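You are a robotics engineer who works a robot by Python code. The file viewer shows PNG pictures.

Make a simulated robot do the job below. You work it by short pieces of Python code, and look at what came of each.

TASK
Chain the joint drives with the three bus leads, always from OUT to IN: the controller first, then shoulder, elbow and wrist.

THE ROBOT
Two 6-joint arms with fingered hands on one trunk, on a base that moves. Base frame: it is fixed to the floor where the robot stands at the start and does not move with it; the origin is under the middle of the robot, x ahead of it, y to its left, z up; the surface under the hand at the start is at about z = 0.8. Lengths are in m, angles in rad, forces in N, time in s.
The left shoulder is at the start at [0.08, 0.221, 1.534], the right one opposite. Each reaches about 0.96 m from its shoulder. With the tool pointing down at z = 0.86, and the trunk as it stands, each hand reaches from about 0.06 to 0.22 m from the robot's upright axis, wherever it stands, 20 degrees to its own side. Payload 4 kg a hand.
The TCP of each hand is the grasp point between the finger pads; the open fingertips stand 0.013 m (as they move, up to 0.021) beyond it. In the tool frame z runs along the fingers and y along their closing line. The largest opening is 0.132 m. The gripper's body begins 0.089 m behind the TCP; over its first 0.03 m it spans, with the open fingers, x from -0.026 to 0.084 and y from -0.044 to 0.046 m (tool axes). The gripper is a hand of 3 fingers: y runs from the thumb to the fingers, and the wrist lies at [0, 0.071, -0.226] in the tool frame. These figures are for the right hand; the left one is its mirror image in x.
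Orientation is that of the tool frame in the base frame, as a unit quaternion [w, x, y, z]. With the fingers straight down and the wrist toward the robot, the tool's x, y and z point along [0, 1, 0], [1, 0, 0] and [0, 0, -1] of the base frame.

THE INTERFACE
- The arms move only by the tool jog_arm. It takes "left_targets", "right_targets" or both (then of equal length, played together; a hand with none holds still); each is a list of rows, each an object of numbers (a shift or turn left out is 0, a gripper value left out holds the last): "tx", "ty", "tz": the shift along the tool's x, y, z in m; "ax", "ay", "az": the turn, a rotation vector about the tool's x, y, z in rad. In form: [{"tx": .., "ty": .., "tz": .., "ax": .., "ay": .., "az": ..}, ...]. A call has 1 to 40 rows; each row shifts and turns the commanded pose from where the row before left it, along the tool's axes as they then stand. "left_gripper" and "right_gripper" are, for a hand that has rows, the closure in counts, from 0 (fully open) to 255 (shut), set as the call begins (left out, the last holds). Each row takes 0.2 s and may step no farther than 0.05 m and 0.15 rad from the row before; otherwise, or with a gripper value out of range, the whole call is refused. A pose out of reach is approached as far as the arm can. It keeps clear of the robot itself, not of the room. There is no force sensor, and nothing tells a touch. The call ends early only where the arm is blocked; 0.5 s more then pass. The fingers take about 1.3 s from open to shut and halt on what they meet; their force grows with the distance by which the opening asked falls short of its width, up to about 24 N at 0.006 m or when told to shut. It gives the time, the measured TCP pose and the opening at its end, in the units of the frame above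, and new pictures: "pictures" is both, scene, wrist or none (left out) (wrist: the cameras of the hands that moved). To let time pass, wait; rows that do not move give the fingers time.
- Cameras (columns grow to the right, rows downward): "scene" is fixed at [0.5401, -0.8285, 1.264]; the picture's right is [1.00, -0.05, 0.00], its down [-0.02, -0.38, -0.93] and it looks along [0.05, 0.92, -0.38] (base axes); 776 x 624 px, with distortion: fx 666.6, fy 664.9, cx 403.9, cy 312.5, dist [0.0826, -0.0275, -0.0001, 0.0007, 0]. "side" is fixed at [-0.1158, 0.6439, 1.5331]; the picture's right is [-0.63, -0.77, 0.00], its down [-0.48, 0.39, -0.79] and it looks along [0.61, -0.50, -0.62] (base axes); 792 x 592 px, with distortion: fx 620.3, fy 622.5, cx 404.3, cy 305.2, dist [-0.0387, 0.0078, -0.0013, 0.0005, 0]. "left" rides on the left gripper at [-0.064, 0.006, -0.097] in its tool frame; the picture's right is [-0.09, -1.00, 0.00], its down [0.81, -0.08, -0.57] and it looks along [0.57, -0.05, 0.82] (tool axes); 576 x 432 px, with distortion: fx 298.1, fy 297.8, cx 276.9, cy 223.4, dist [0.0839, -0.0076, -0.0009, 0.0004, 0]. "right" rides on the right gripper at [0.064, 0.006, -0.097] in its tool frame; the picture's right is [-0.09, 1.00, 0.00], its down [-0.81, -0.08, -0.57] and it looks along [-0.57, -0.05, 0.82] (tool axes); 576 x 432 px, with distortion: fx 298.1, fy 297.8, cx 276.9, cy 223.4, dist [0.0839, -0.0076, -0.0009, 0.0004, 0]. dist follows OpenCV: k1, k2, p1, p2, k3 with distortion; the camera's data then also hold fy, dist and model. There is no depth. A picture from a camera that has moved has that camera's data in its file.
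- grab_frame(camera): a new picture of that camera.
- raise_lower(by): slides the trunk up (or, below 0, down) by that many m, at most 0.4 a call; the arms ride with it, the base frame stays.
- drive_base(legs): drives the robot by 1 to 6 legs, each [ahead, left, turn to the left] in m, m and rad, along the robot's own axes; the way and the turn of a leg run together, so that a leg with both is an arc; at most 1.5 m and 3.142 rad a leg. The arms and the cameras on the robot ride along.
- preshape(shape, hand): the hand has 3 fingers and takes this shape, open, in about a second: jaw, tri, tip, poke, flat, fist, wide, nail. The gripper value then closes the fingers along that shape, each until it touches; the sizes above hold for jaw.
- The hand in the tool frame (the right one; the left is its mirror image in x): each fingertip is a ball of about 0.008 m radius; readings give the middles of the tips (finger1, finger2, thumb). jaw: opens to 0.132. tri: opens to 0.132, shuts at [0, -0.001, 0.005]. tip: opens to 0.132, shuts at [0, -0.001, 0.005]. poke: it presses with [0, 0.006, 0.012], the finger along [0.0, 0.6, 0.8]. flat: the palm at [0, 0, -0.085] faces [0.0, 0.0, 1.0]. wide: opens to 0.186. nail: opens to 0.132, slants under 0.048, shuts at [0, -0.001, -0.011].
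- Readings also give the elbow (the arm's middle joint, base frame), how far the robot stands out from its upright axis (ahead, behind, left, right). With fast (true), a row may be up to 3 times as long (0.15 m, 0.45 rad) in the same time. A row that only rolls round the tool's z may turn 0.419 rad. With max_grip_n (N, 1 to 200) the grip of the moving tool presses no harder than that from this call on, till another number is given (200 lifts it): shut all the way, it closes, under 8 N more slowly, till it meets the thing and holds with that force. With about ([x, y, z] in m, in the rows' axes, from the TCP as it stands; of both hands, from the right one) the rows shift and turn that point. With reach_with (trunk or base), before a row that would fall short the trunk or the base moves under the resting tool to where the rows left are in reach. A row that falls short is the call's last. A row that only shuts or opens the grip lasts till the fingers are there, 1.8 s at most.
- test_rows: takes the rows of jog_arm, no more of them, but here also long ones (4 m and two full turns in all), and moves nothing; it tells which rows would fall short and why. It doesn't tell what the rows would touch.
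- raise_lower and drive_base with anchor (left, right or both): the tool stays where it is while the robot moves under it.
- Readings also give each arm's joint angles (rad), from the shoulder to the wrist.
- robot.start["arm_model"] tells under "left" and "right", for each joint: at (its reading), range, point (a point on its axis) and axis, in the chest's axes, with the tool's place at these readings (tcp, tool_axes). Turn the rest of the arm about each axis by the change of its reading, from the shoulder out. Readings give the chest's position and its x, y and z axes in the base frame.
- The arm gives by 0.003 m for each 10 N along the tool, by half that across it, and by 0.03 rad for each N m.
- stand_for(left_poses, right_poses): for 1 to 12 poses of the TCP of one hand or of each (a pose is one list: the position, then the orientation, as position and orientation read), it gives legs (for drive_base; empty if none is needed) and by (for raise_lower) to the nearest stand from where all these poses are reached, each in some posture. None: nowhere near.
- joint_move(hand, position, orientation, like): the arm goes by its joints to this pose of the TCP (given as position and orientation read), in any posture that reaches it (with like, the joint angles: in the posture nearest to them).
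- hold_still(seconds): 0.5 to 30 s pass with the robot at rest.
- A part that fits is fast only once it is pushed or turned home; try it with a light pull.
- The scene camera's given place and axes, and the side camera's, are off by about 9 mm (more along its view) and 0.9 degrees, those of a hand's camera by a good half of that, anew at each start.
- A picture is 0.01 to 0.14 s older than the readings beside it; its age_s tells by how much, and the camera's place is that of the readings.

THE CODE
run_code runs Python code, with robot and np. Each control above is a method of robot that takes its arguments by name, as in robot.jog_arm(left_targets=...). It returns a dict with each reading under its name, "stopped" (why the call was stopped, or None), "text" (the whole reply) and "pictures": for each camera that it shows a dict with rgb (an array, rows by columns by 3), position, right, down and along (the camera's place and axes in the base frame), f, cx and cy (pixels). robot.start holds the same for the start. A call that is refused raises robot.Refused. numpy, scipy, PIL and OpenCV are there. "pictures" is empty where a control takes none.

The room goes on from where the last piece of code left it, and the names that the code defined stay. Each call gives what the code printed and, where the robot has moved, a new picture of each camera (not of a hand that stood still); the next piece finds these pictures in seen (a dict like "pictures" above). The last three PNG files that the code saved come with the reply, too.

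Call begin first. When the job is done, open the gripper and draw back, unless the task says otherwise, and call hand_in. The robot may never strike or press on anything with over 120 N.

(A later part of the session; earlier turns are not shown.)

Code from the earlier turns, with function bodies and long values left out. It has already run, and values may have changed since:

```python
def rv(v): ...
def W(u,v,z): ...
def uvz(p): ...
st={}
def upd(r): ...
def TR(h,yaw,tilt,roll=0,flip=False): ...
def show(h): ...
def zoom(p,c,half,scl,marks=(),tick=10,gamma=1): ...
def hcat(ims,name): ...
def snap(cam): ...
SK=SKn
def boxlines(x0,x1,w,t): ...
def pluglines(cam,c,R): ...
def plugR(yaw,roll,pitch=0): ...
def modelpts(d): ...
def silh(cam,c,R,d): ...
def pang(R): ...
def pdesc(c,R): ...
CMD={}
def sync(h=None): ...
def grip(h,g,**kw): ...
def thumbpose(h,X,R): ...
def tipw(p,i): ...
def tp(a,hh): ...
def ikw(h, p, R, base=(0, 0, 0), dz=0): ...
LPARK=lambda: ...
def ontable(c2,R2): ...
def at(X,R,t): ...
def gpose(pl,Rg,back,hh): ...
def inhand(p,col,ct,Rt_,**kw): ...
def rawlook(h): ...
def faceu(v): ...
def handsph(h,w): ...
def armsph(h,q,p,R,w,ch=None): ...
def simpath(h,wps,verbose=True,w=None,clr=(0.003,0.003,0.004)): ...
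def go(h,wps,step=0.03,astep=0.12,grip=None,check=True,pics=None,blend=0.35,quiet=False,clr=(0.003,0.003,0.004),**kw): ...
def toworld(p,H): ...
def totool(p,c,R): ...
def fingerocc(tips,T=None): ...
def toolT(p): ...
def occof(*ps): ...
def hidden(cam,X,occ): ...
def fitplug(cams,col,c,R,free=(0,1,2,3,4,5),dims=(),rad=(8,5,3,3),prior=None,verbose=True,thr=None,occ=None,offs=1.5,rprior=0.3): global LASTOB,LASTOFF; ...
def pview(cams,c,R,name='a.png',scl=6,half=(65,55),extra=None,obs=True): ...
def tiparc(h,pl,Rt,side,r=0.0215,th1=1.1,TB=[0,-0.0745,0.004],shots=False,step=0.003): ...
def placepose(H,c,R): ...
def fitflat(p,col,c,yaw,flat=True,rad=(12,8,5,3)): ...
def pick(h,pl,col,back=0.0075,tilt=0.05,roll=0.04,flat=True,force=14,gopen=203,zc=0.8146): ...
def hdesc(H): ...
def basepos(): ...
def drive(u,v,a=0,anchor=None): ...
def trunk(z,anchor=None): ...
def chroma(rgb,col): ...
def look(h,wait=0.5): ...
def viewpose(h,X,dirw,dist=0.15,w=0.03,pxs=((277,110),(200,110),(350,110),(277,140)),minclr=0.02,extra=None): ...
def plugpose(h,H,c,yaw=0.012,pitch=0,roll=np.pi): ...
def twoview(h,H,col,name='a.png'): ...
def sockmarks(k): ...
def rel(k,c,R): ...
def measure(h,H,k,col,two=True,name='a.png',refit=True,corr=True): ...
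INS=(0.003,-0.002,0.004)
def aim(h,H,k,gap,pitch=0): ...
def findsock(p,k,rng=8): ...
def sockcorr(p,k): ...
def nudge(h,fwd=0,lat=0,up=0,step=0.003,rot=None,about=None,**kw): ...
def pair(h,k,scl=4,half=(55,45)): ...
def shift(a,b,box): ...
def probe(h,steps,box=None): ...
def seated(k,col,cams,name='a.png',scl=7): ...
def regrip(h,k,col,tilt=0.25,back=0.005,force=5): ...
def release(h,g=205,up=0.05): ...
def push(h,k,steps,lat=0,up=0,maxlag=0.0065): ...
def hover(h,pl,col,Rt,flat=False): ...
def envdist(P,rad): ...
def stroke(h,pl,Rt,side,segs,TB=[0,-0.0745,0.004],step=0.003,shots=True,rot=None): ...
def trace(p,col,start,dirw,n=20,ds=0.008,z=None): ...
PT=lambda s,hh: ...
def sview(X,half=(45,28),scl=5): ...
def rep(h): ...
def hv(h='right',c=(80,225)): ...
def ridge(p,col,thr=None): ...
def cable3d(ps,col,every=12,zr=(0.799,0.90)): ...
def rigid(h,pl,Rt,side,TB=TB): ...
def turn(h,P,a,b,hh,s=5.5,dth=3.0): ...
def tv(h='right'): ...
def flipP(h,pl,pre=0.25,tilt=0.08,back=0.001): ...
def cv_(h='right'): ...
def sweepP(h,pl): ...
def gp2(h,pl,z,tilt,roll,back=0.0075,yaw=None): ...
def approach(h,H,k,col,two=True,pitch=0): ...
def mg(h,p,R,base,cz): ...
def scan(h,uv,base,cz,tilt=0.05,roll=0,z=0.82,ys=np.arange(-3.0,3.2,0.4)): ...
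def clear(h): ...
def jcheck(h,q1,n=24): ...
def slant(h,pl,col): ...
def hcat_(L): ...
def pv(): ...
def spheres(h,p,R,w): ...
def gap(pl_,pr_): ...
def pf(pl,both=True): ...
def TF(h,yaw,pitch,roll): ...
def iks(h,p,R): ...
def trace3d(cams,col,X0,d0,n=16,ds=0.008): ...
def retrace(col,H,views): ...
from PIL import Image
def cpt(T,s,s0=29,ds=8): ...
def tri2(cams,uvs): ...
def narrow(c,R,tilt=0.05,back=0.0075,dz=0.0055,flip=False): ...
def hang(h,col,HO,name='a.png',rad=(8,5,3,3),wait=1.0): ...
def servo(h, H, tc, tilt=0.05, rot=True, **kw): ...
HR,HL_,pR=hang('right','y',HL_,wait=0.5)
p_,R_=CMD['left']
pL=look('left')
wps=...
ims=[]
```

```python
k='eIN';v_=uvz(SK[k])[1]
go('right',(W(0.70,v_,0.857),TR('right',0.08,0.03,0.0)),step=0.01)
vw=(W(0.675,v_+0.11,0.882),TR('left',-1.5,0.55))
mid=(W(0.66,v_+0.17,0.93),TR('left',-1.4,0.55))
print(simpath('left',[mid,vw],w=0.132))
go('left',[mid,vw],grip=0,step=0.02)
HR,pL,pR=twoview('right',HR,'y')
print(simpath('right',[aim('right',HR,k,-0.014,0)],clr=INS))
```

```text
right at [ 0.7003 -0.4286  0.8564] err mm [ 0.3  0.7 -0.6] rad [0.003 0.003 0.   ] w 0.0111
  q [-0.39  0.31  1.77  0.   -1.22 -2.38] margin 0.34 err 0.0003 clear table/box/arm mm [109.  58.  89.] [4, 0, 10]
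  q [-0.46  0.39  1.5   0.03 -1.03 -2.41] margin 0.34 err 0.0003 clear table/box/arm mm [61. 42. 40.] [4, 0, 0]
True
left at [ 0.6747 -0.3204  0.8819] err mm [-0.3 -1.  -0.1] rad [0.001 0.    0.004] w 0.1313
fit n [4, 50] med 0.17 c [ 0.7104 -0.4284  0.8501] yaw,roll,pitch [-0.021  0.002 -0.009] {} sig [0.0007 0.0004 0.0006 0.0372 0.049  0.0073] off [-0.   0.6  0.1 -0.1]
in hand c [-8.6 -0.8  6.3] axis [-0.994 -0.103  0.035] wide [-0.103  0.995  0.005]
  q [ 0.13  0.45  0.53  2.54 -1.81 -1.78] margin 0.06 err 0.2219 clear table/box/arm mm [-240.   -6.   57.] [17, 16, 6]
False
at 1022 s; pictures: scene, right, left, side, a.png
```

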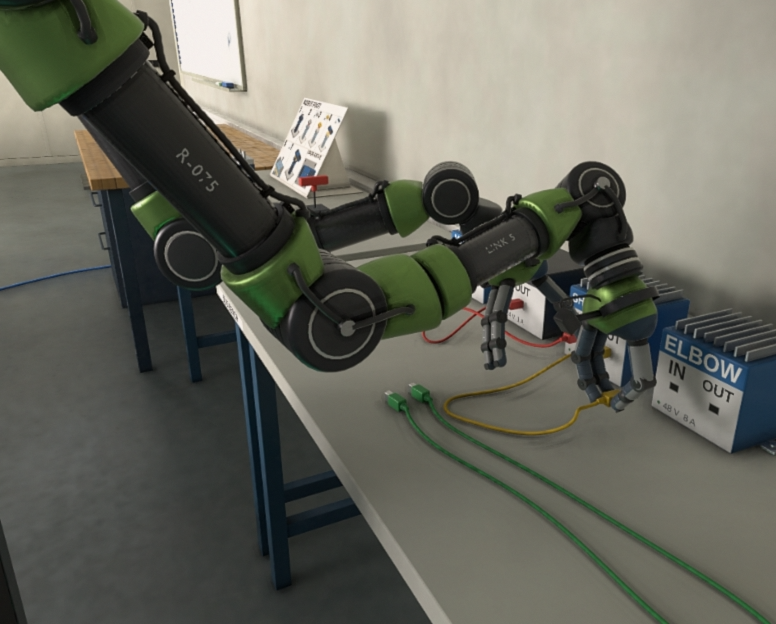

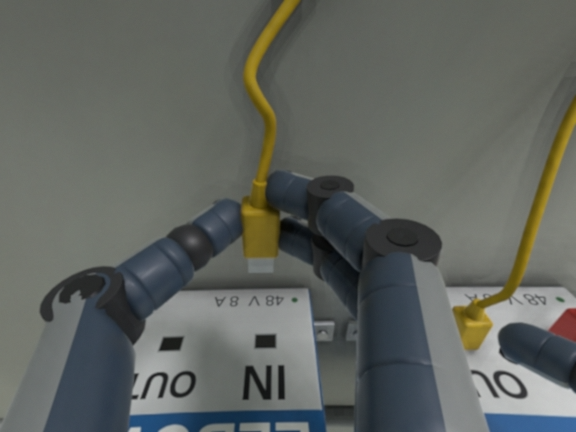

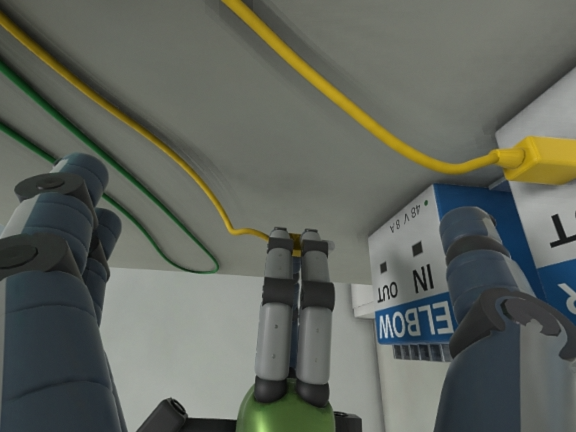

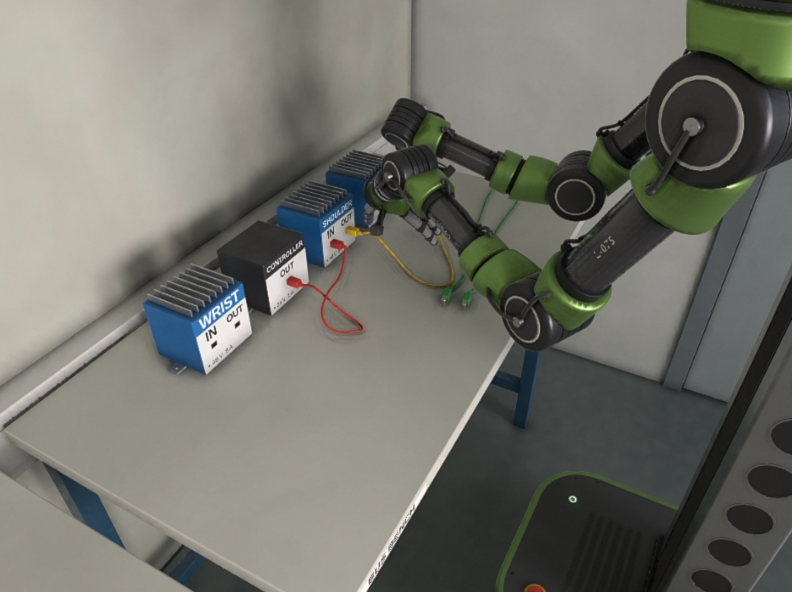

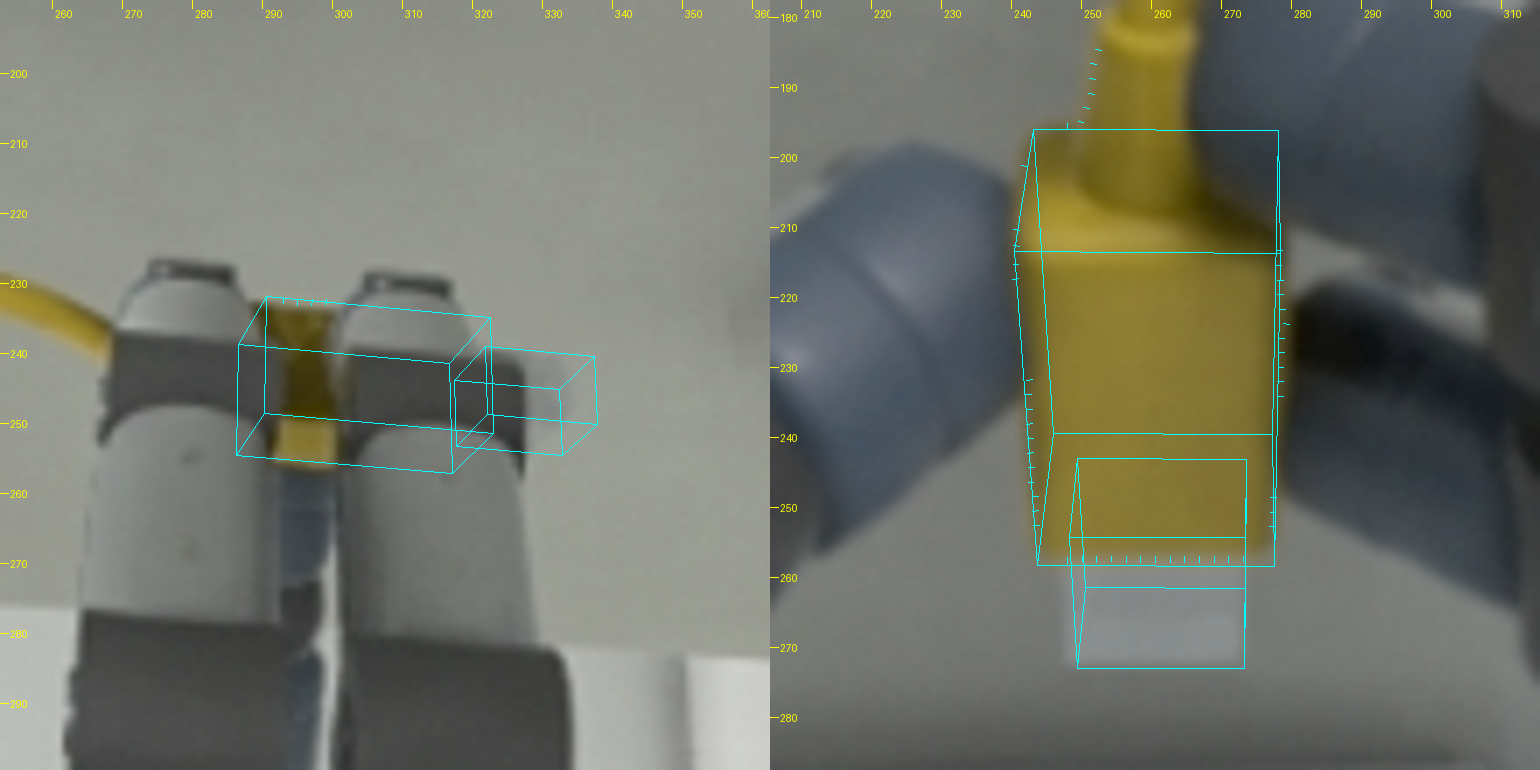

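```python
HR=(HR[0],HR[1]@rv([np.pi,0,0]));hdesc(HR)
print(simpath('right',[aim('right',HR,k,-0.014,0)],clr=INS))
d,a=approach('right',HR,k,'y',pitch=0)
```

```text
in hand c [-8.6 -0.8  6.3] axis [-0.994 -0.103  0.035] wide [ 0.103 -0.995 -0.005]
  q [-0.09  0.77  0.86 -0.7  -1.58 -1.6 ] margin 0.26 err 0.0000 clear table/box/arm mm [35.  0. 41.] [8, 4, 6]
True
right cam shift mm [-0.6  0.4 -0.7] score 0.56
own cam: tip rel mm [-13.3   1.3  -2. ] yaw/roll/pitch [ 0.003 -0.002 -0.004]
left cam shift mm [-0.6 -0.5  0.3] score 0.56
refit: tip rel mm [-13.5   1.4  -1.7] yaw/roll/pitch [ 0.007 -0.001 -0.003] off [-0.1  2.3  0.2 -0.2]
right cam shift mm [-0.2  1.3 -0.3] score 0.52
own cam: tip rel mm [-7.9 -0.2  0.2] yaw/roll/pitch [ 0.002 -0.004 -0.003]
left cam shift mm [-0.4 -0.3  0.1] score 0.43
refit: tip rel mm [-8.1 -0.   0.4] yaw/roll/pitch [ 0.007 -0.001 -0.001] off [-0.1  1.8  0.2 -0.2]
at 1026 s; pictures: scene, right, side, a.png
```

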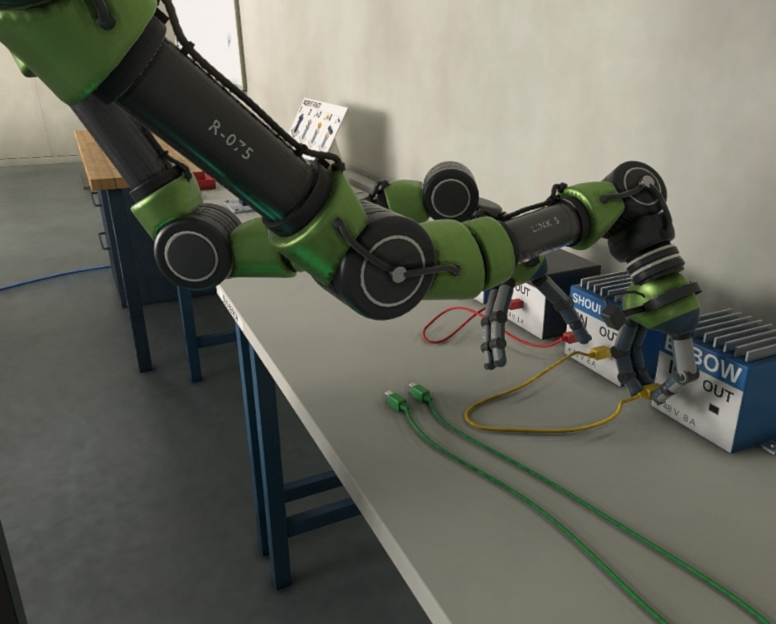

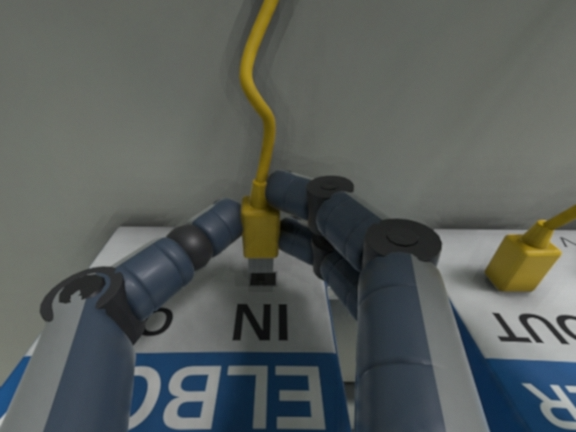

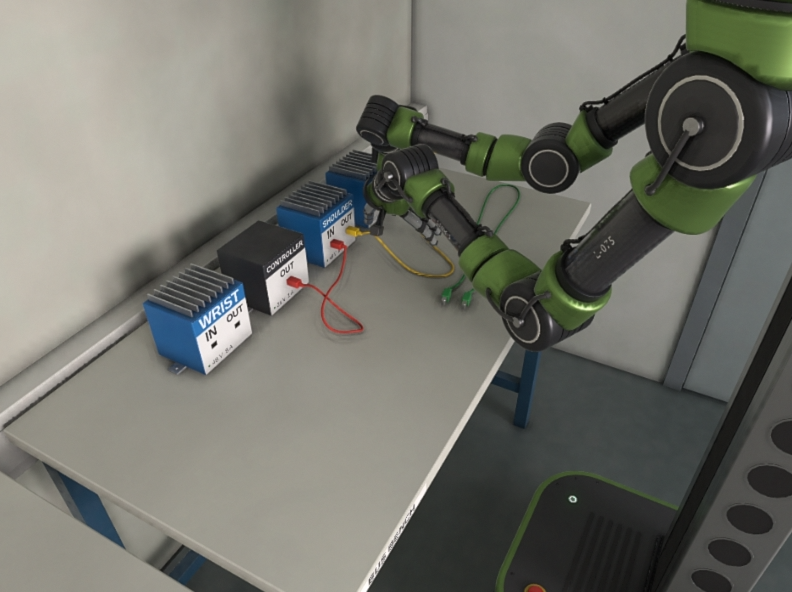

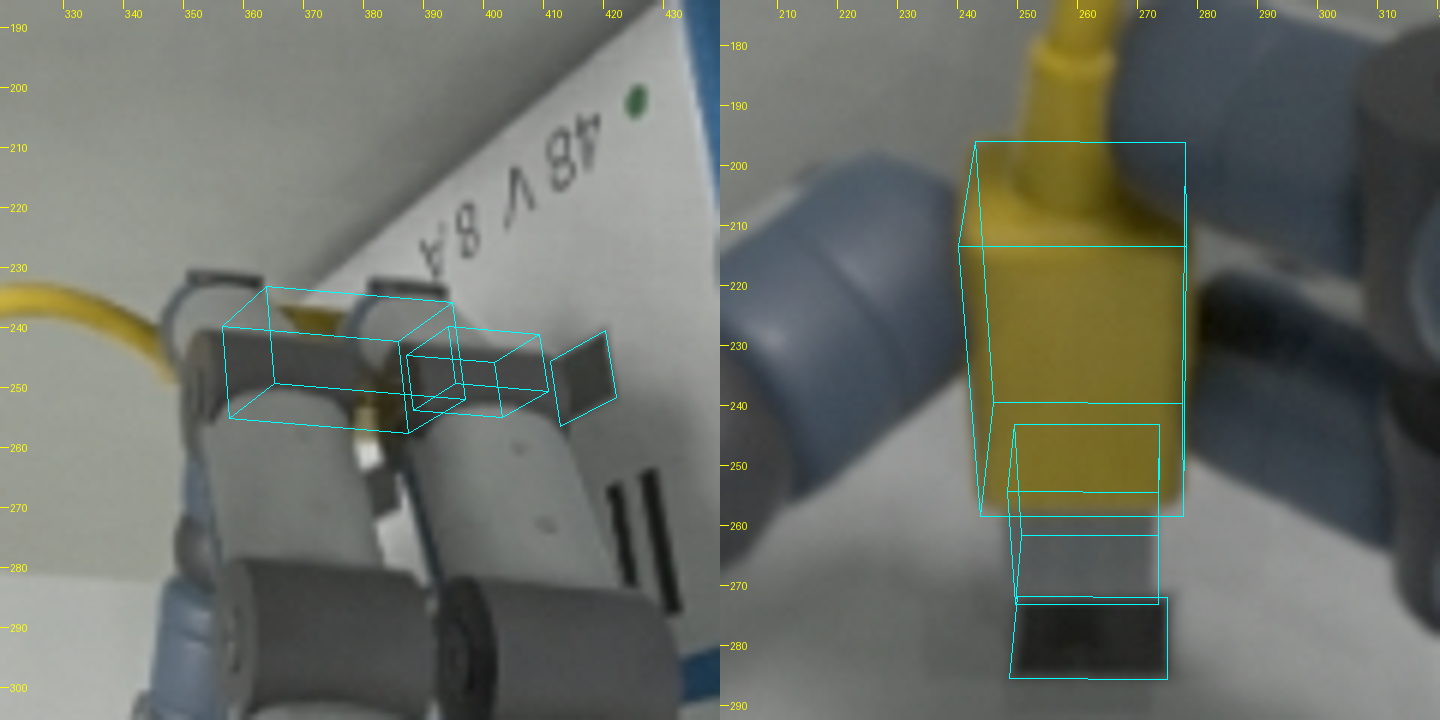

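```python
push('right',k,[0.0075,0.004,0.004,0.003,0.003,0.003,0.002],up=-0.0006)
```

```text
cmd 7.5 moved 7.6 lag -0.1 lat 0.3 up -0.1 defl [-0.002  0.004  0.002] w 0.0111
cmd 11.5 moved 10.8 lag 0.7 lat -0.5 up 0.5 defl [-0.002  0.004  0.002] w 0.0111
cmd 15.5 moved 13.6 lag 1.9 lat 0.5 up 1.7 defl [-0.004  0.006 -0.001] w 0.0112
cmd 18.5 moved 14.7 lag 3.8 lat 0.3 up 0.5 defl [0.    0.007 0.002] w 0.0112
cmd 21.5 moved 16.3 lag 5.2 lat 1.2 up 1.5 defl [0.    0.007 0.002] w 0.0112
cmd 24.5 moved 19.4 lag 5.1 lat 0.0 up 2.3 defl [-0.001  0.012  0.002] w 0.0112
cmd 26.5 moved 21.3 lag 5.2 lat -1.1 up 2.1 defl [0.001 0.011 0.002] w 0.0112
at 1032 s; pictures: scene, right, side, a.png
```

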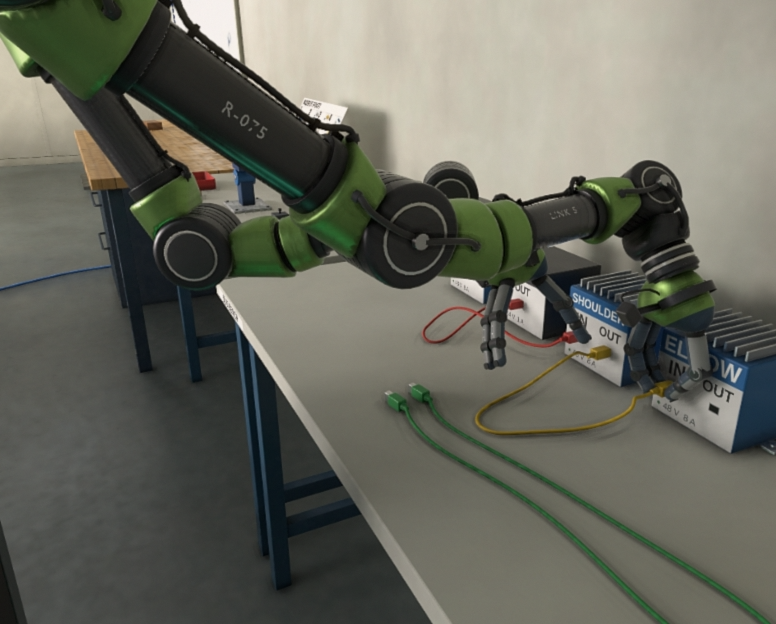

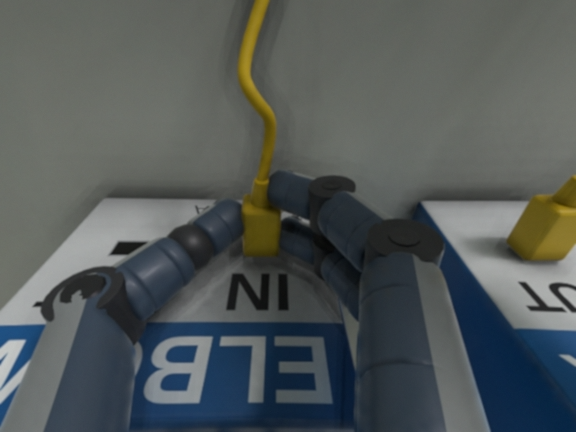

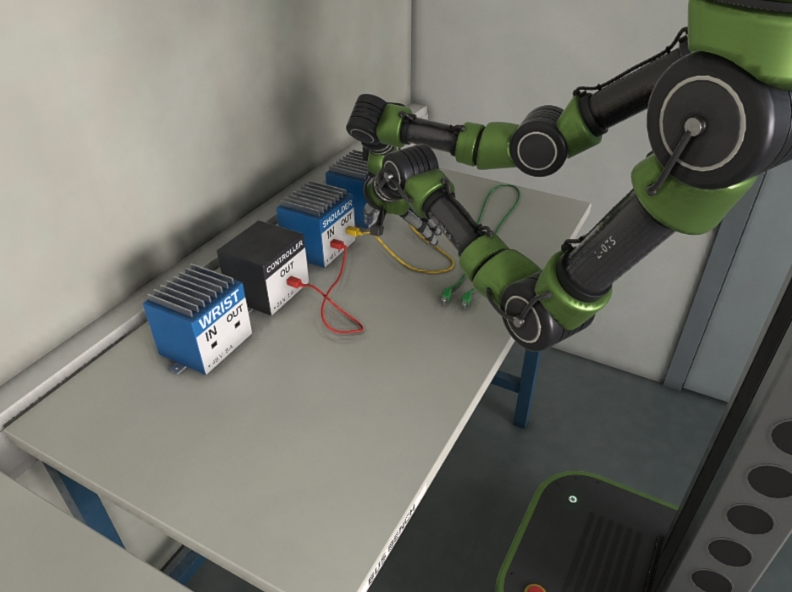

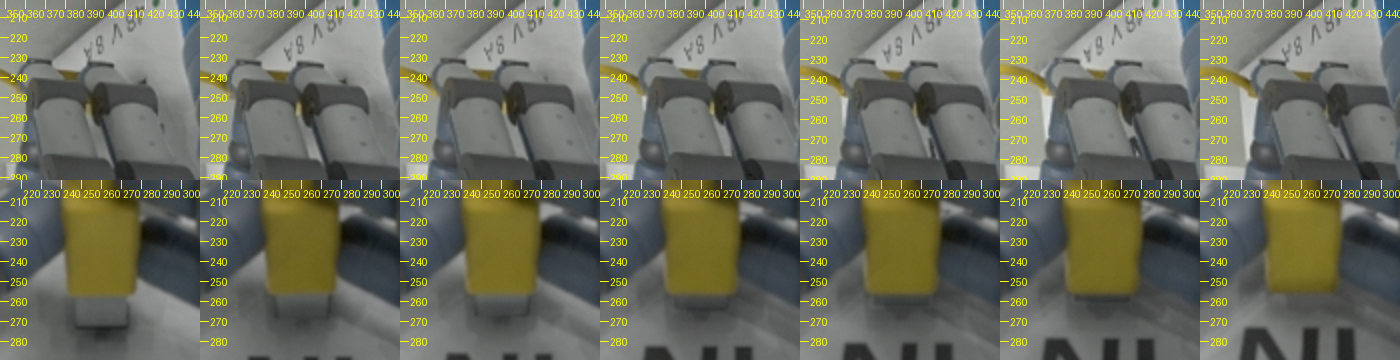

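```python
probe('right',[0.003,0.002,0.0015,-0.006,-0.003,-0.002,-0.001,0.004],box=(215,270,300,305))
```

```text
step 3.0  u 0.7859 lag 5.5 pitchdefl 0.014 panel px [ 0.5 -1. ] plug px [ 0. -1.] w 0.0112
step 2.0  u 0.7862 lag 7.3 pitchdefl 0.016 panel px [ 0.75 -1.  ] plug px [ 0.25 -1.5 ] w 0.0112
step 1.5  u 0.7864 lag 8.6 pitchdefl 0.018 panel px [ 0.75 -1.25] plug px [ 0. -2.] w 0.0115
step -6.0  u 0.7859 lag 3.1 pitchdefl 0.010 panel px [ 1.25 -0.75] plug px [ 0.25 -0.5 ] w 0.0115
step -3.0  u 0.7843 lag 1.7 pitchdefl 0.008 panel px [ 1.75 -0.5 ] plug px [-0.25  0.  ] w 0.0115
step -2.0  u 0.7851 lag -1.2 pitchdefl 0.004 panel px [ 2.25 -1.75] plug px [-0.25  0.75] w 0.0112
step -1.0  u 0.7848 lag -1.9 pitchdefl 0.002 panel px [ 2.25 -1.75] plug px [-0.25  1.25] w 0.0113
step 4.0  u 0.7852 lag 1.7 pitchdefl 0.006 panel px [ 2.5  -2.25] plug px [0.25 0.5 ] w 0.0113
at 1039 s; pictures: scene, side, a.png
```

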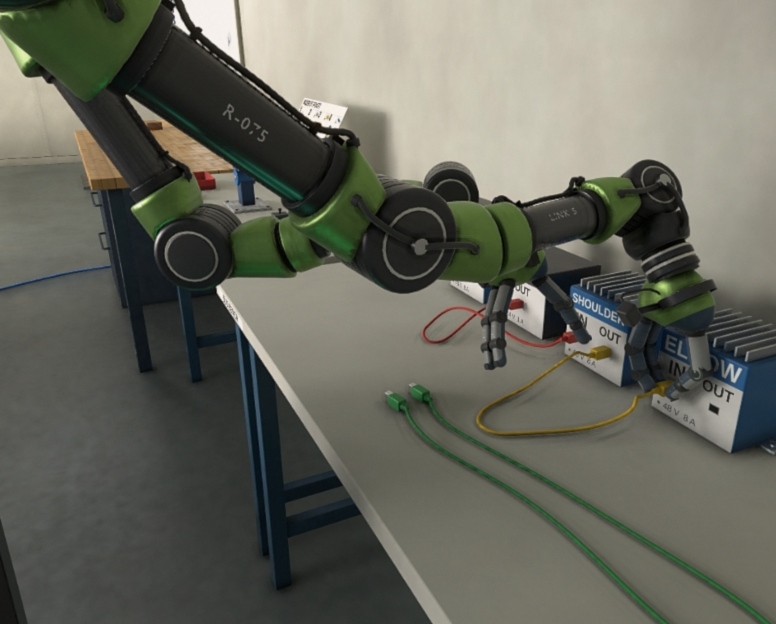

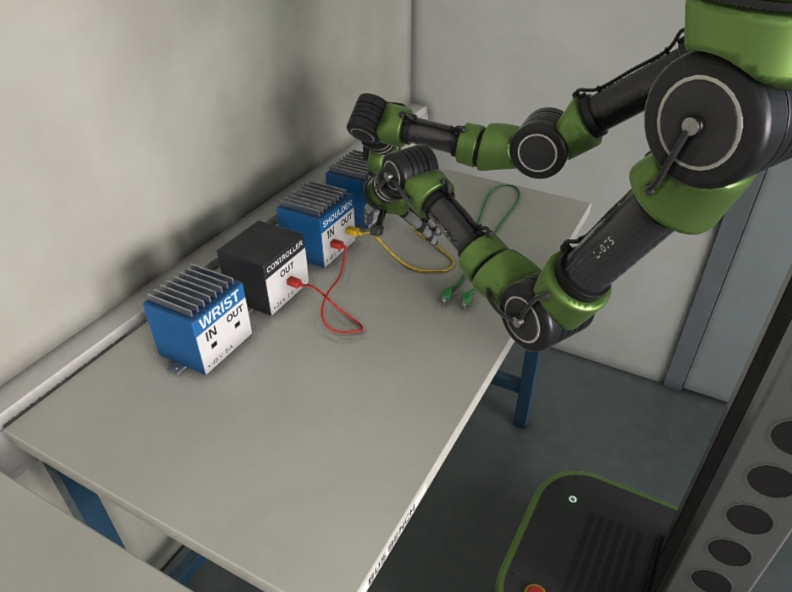

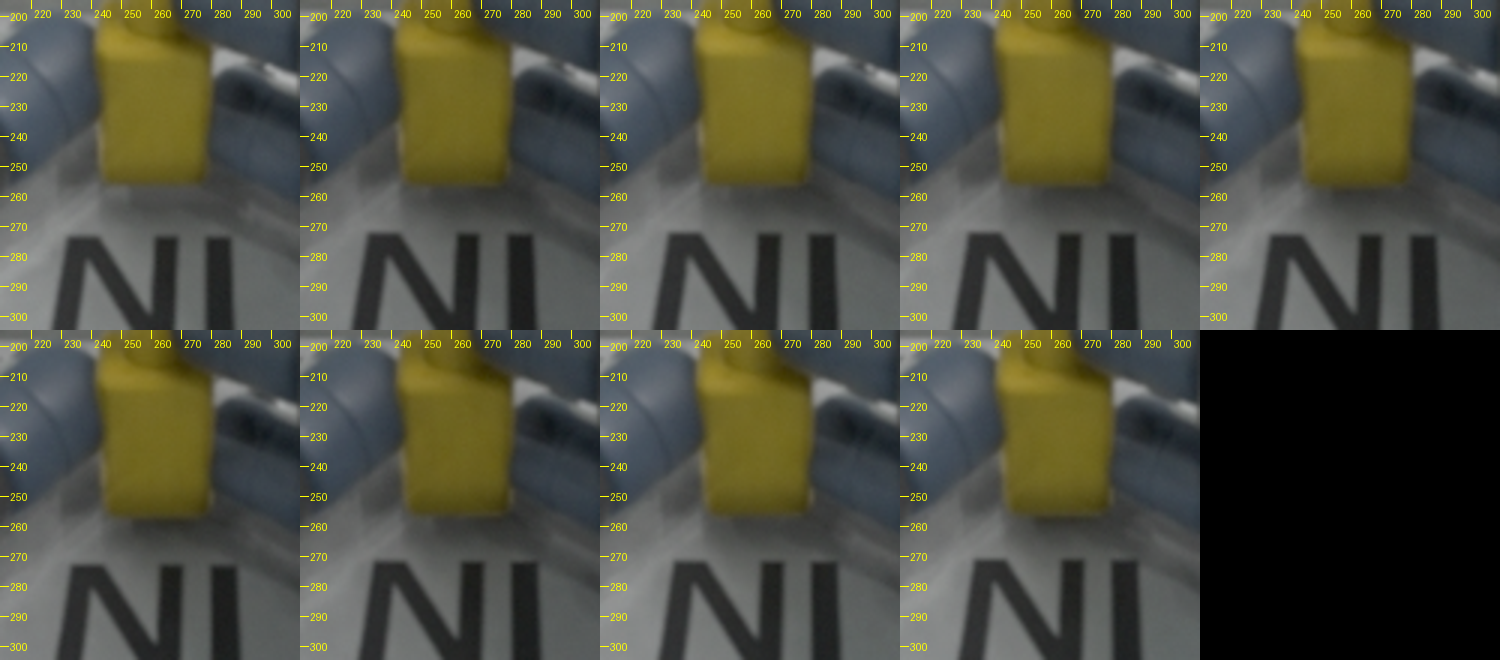

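```python
probe('right',[-0.004,-0.0012,0.005,0.004,-0.004],box=(215,270,300,305))
release('right',g=214)
pR=look('right');pL=look('left',0);seated(k,'y',[pL,pR],'b.png')
```

```text
step -4.0  u 0.7849 lag -2.0 pitchdefl 0.002 panel px [0.   0.25] plug px [-0.25  0.5 ] w 0.0113
step -1.2  u 0.7846 lag -2.8 pitchdefl -0.001 panel px [0.25 0.5 ] plug px [0. 1.] w 0.0112
step 5.0  u 0.7839 lag 2.9 pitchdefl 0.003 panel px [ 0.75 -0.25] plug px [-0.25  0.25] w 0.0112
step 4.0  u 0.7844 lag 6.3 pitchdefl 0.011 panel px [ 0.5  -0.75] plug px [ 0.75 -0.5 ] w 0.0112
step -4.0  u 0.7841 lag 2.6 pitchdefl 0.005 panel px [ 0.5  -0.25] plug px [ 0.25 -0.25] w 0.0112
grip 214 w 0.0213 [[0.012, 0.019, 0.0055], [-0.0122, 0.0189, 0.0047], [0.0002, -0.0198, 0.004]]
right at [ 0.7654 -0.4318  0.9005] err mm [ 0.7 -0.8 -1.5] rad [-0.001 -0.001  0.002] w 0.0213
eIN tip rel mm [15.7 -0.5 -3.6] ang [ 0.008 -0.004 -0.028]
at 1049 s; pictures: scene, right, side, a.png, b.png
```

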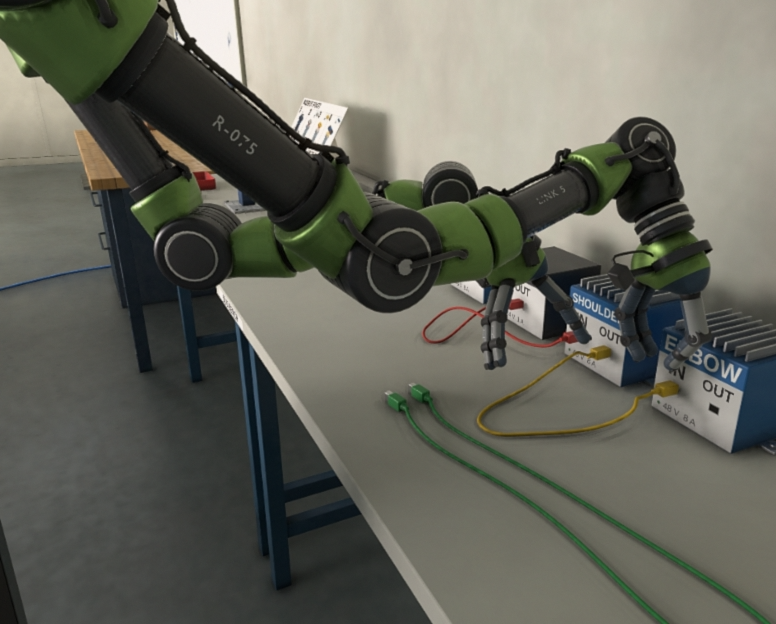

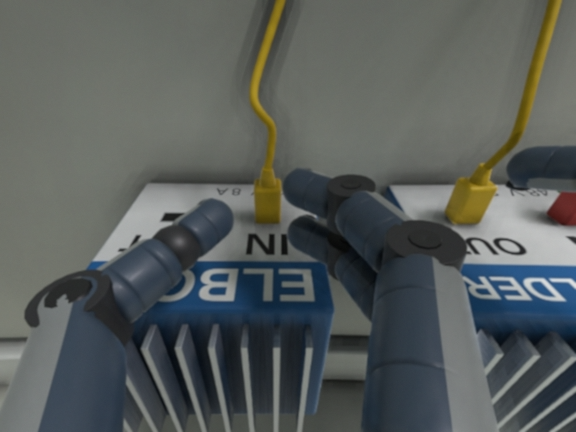

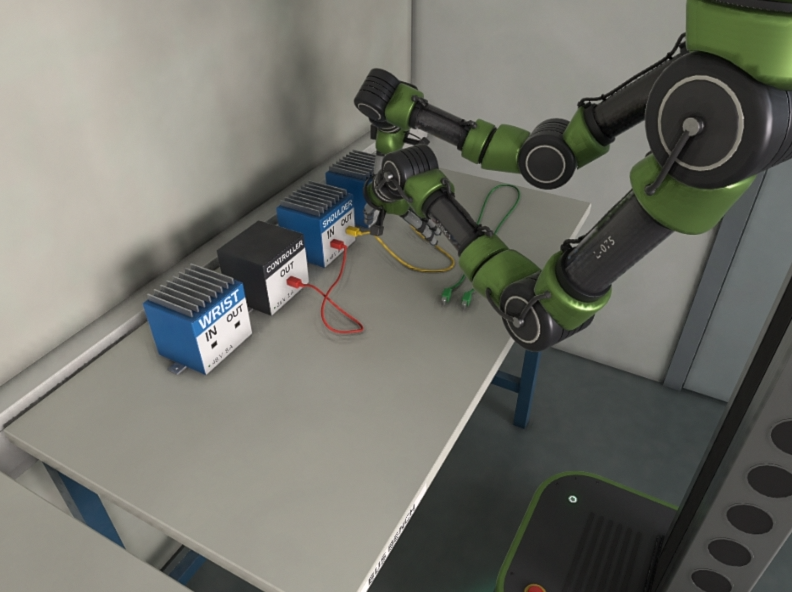

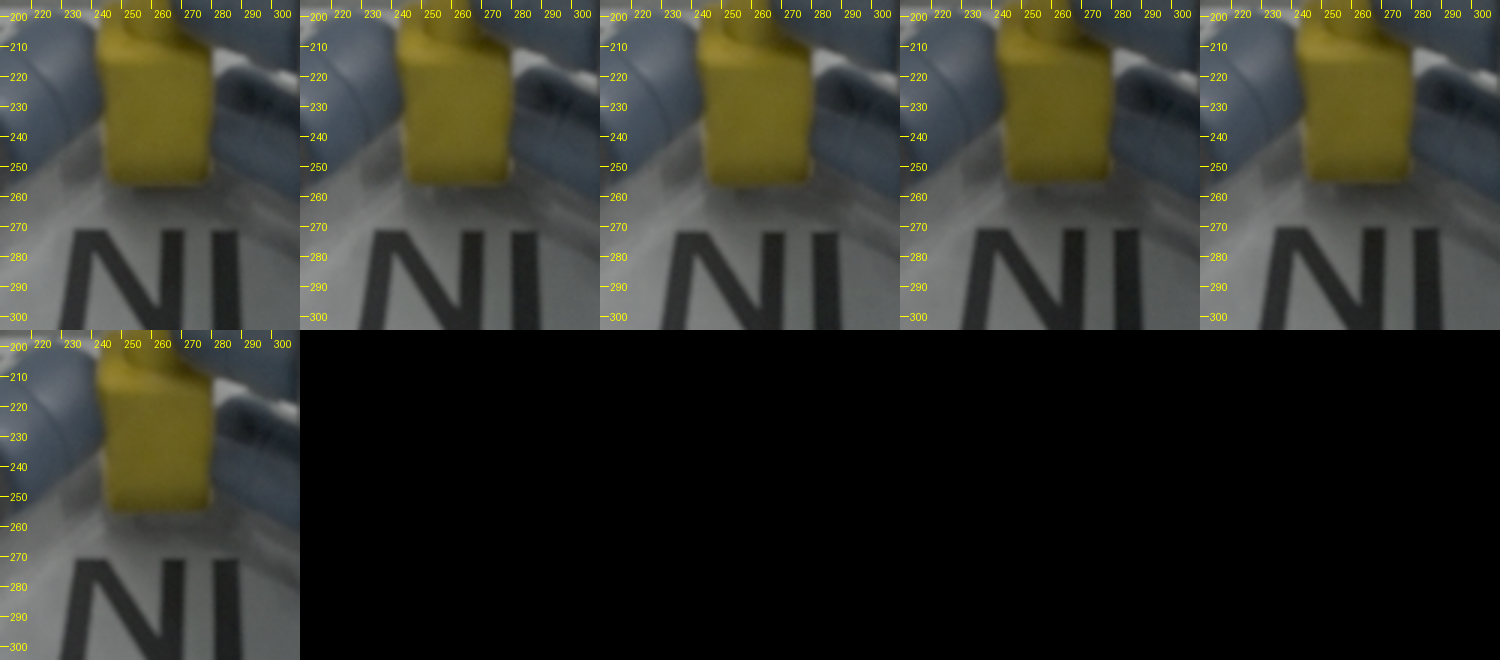

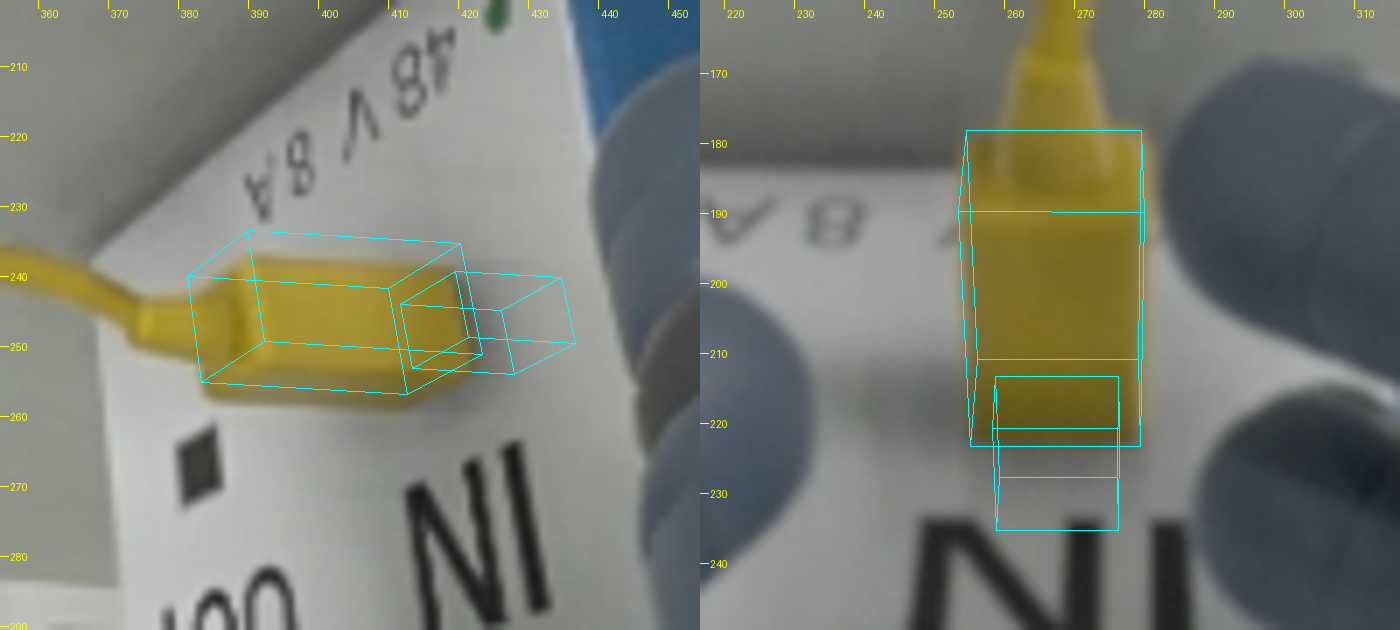

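```python
go('left',[(W(0.66,-0.26,0.94),TR('left',-1.4,0.55)),(W(0.62,0.0,1.02),TR('left',-0.9,0.4,-0.1))],step=0.025,astep=0.08)
go('right',(W(0.66,-0.40,0.94),TR('right',0.3,0.15,0.0)),step=0.02)
tg=(W(0.535,-0.251,0.816),TR('right',1.77,0.05,0))
for cz in (1.335,1.38,1.43):
    print(cz)
    for bu in (-0.1,-0.05,0.0,0.06):
        print('  ',bu,[round(mg('right',*tg,(bu,bv,0),cz),2) for bv in (-0.43,-0.35,-0.28,-0.2,-0.1,0)])
```

```text
left at [0.6192 0.0007 1.0196] err mm [-0.8  0.7 -0.4] rad [-0.004 -0.002  0.001] w 0.1313
right at [ 0.6595 -0.3998  0.9395] err mm [-0.5  0.2 -0.5] rad [ 0.001  0.001 -0.   ] w 0.0213
1.335
   -0.1 [np.float64(0.44), np.float64(0.27), np.float64(0.13), -1, -1, np.float64(0.17)]
   -0.05 [np.float64(0.46), np.float64(0.3), np.float64(0.17), np.float64(0.0), -1, np.float64(0.17)]
   0.0 [np.float64(0.49), np.float64(0.35), np.float64(0.21), np.float64(0.04), -1, np.float64(0.18)]
   0.06 [np.float64(0.55), np.float64(0.42), np.float64(0.28), np.float64(0.1), -1, np.float64(0.2)]
1.38
   -0.1 [np.float64(0.51), np.float64(0.31), np.float64(0.15), -1, -1, np.float64(0.21)]
   -0.05 [np.float64(0.51), np.float64(0.34), np.float64(0.19), np.float64(0.01), -1, np.float64(0.21)]
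   0.0 [np.float64(0.54), np.float64(0.39), np.float64(0.24), np.float64(0.05), -1, np.float64(0.22)]
   0.06 [np.float64(0.6), np.float64(0.46), np.float64(0.31), np.float64(0.11), -1, np.float64(0.24)]
1.43
   -0.1 [-1, np.float64(0.37), np.float64(0.18), -1, np.float64(0.0), np.float64(0.26)]
   -0.05 [np.float64(0.6), np.float64(0.39), np.float64(0.22), np.float64(0.02), -1, np.float64(0.25)]
   0.0 [np.float64(0.62), np.float64(0.44), np.float64(0.28), np.float64(0.06), -1, np.float64(0.26)]
   0.06 [np.float64(0.68), np.float64(0.52), np.float64(0.36), np.float64(0.13), -1, np.float64(0.29)]
at 1054 s; pictures: scene, right, left, side
```

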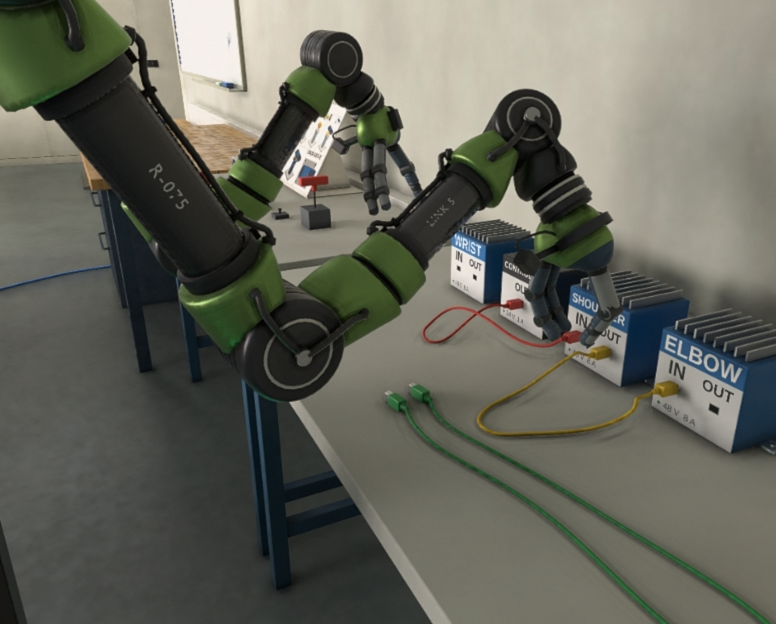

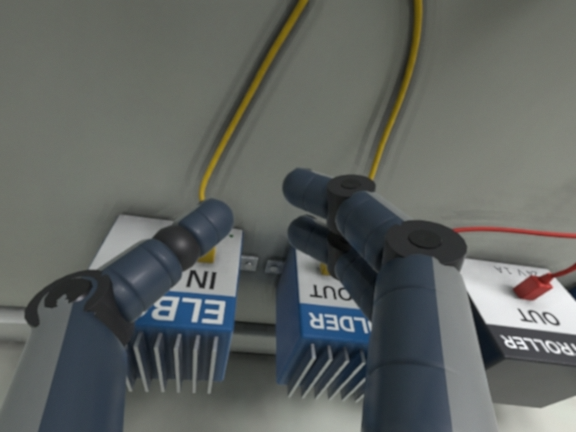

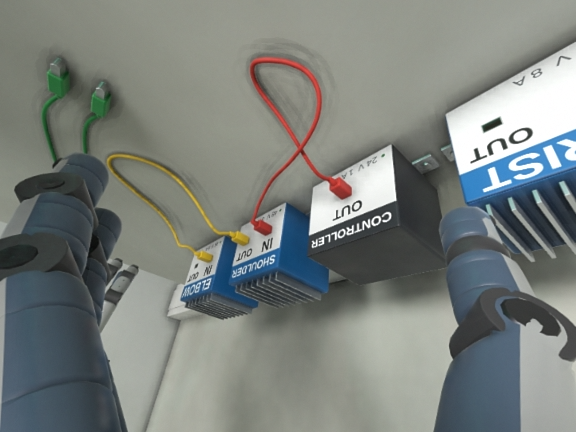

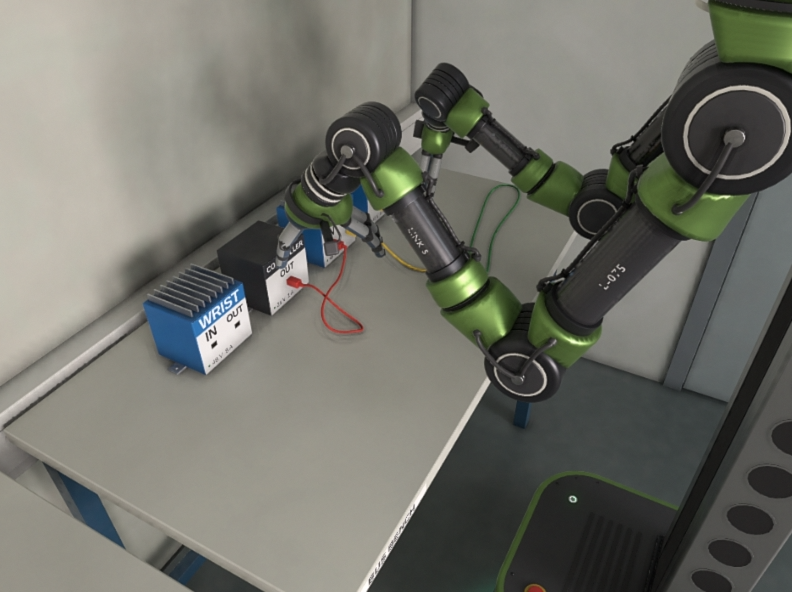

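```python
trunk(1.37);drive(0.06,-0.285,0);show('left');show('right')
go('left',(W(0.62,0.05,1.05),TR('left',-0.7,0.4,-0.1)),step=0.03)
wps=[(W(0.60,-0.36,0.93),TR('right',0.9,0.1,0)),(W(0.535,-0.262,0.87),TR('right',1.77,0.05,0))]
print(simpath('right',wps))
go('right',wps,step=0.025,astep=0.09,grip=205)
p=look('right')
G1=fitflat(p,'g',W(0.535,-0.247,0),1.77,False);G2=fitflat(p,'g',W(0.495,-0.254,0),1.77,False)
zoom(p,(290,170),(100,90),5,marks=pluglines(p,*G1)+pluglines(p,*G2),gamma=0.75).save('a.png')
```

```text
chest z 1.369
base [ 0.0574 -0.2828  0.001 ] chest z 1.3703
left uvz [ 0.6221 -0.086   1.0561] z-axis [ 0.1694 -0.3638 -0.916 ] x [ 0.6036 -0.6964  0.3882] q [ 0.042  0.302  2.182 -0.093 -1.787 -2.403] w 0.1313
right uvz [ 0.6606 -0.4875  0.9756] z-axis [ 0.1418  0.0432 -0.989 ] x [-0.9449 -0.2919 -0.1482] q [-0.162  0.367  1.819 -0.702 -1.847 -1.967] w 0.0213
left at [0.6193 0.05   1.0471] err mm [-0.7 -0.  -2.9] rad [ 0.    -0.004 -0.005] w 0.1313
  q [-0.41  0.21  1.89 -0.56 -1.64 -2.2 ] margin 0.18 err 0.0002 clear table/box/arm mm [114. 138. 277.] [8, 0, 17]
  q [-0.58  0.08  1.89 -0.22 -1.3  -2.75] margin 0.18 err 0.0003 clear table/box/arm mm [ 54. 168. 218.] [8, 2, 17]
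True
right at [ 0.5364 -0.2621  0.8692] err mm [ 1.4 -0.1 -0.8] rad [-0.001  0.001 -0.002] w 0.0251
fit n [59] med 0.27 c [ 0.5351 -0.2461  0.8085] yaw,roll,pitch [1.773 1.571 0.   ] {} sig [0.0001 0.0001 0.0062] off [0. 0.]
fit n [25] med 0.36 c [ 0.4959 -0.2542  0.8085] yaw,roll,pitch [1.752 1.571 0.   ] {} sig [0.0003 0.0003 0.0187] off [0. 0.]
at 1064 s; pictures: scene, right, left, side, a.png
```

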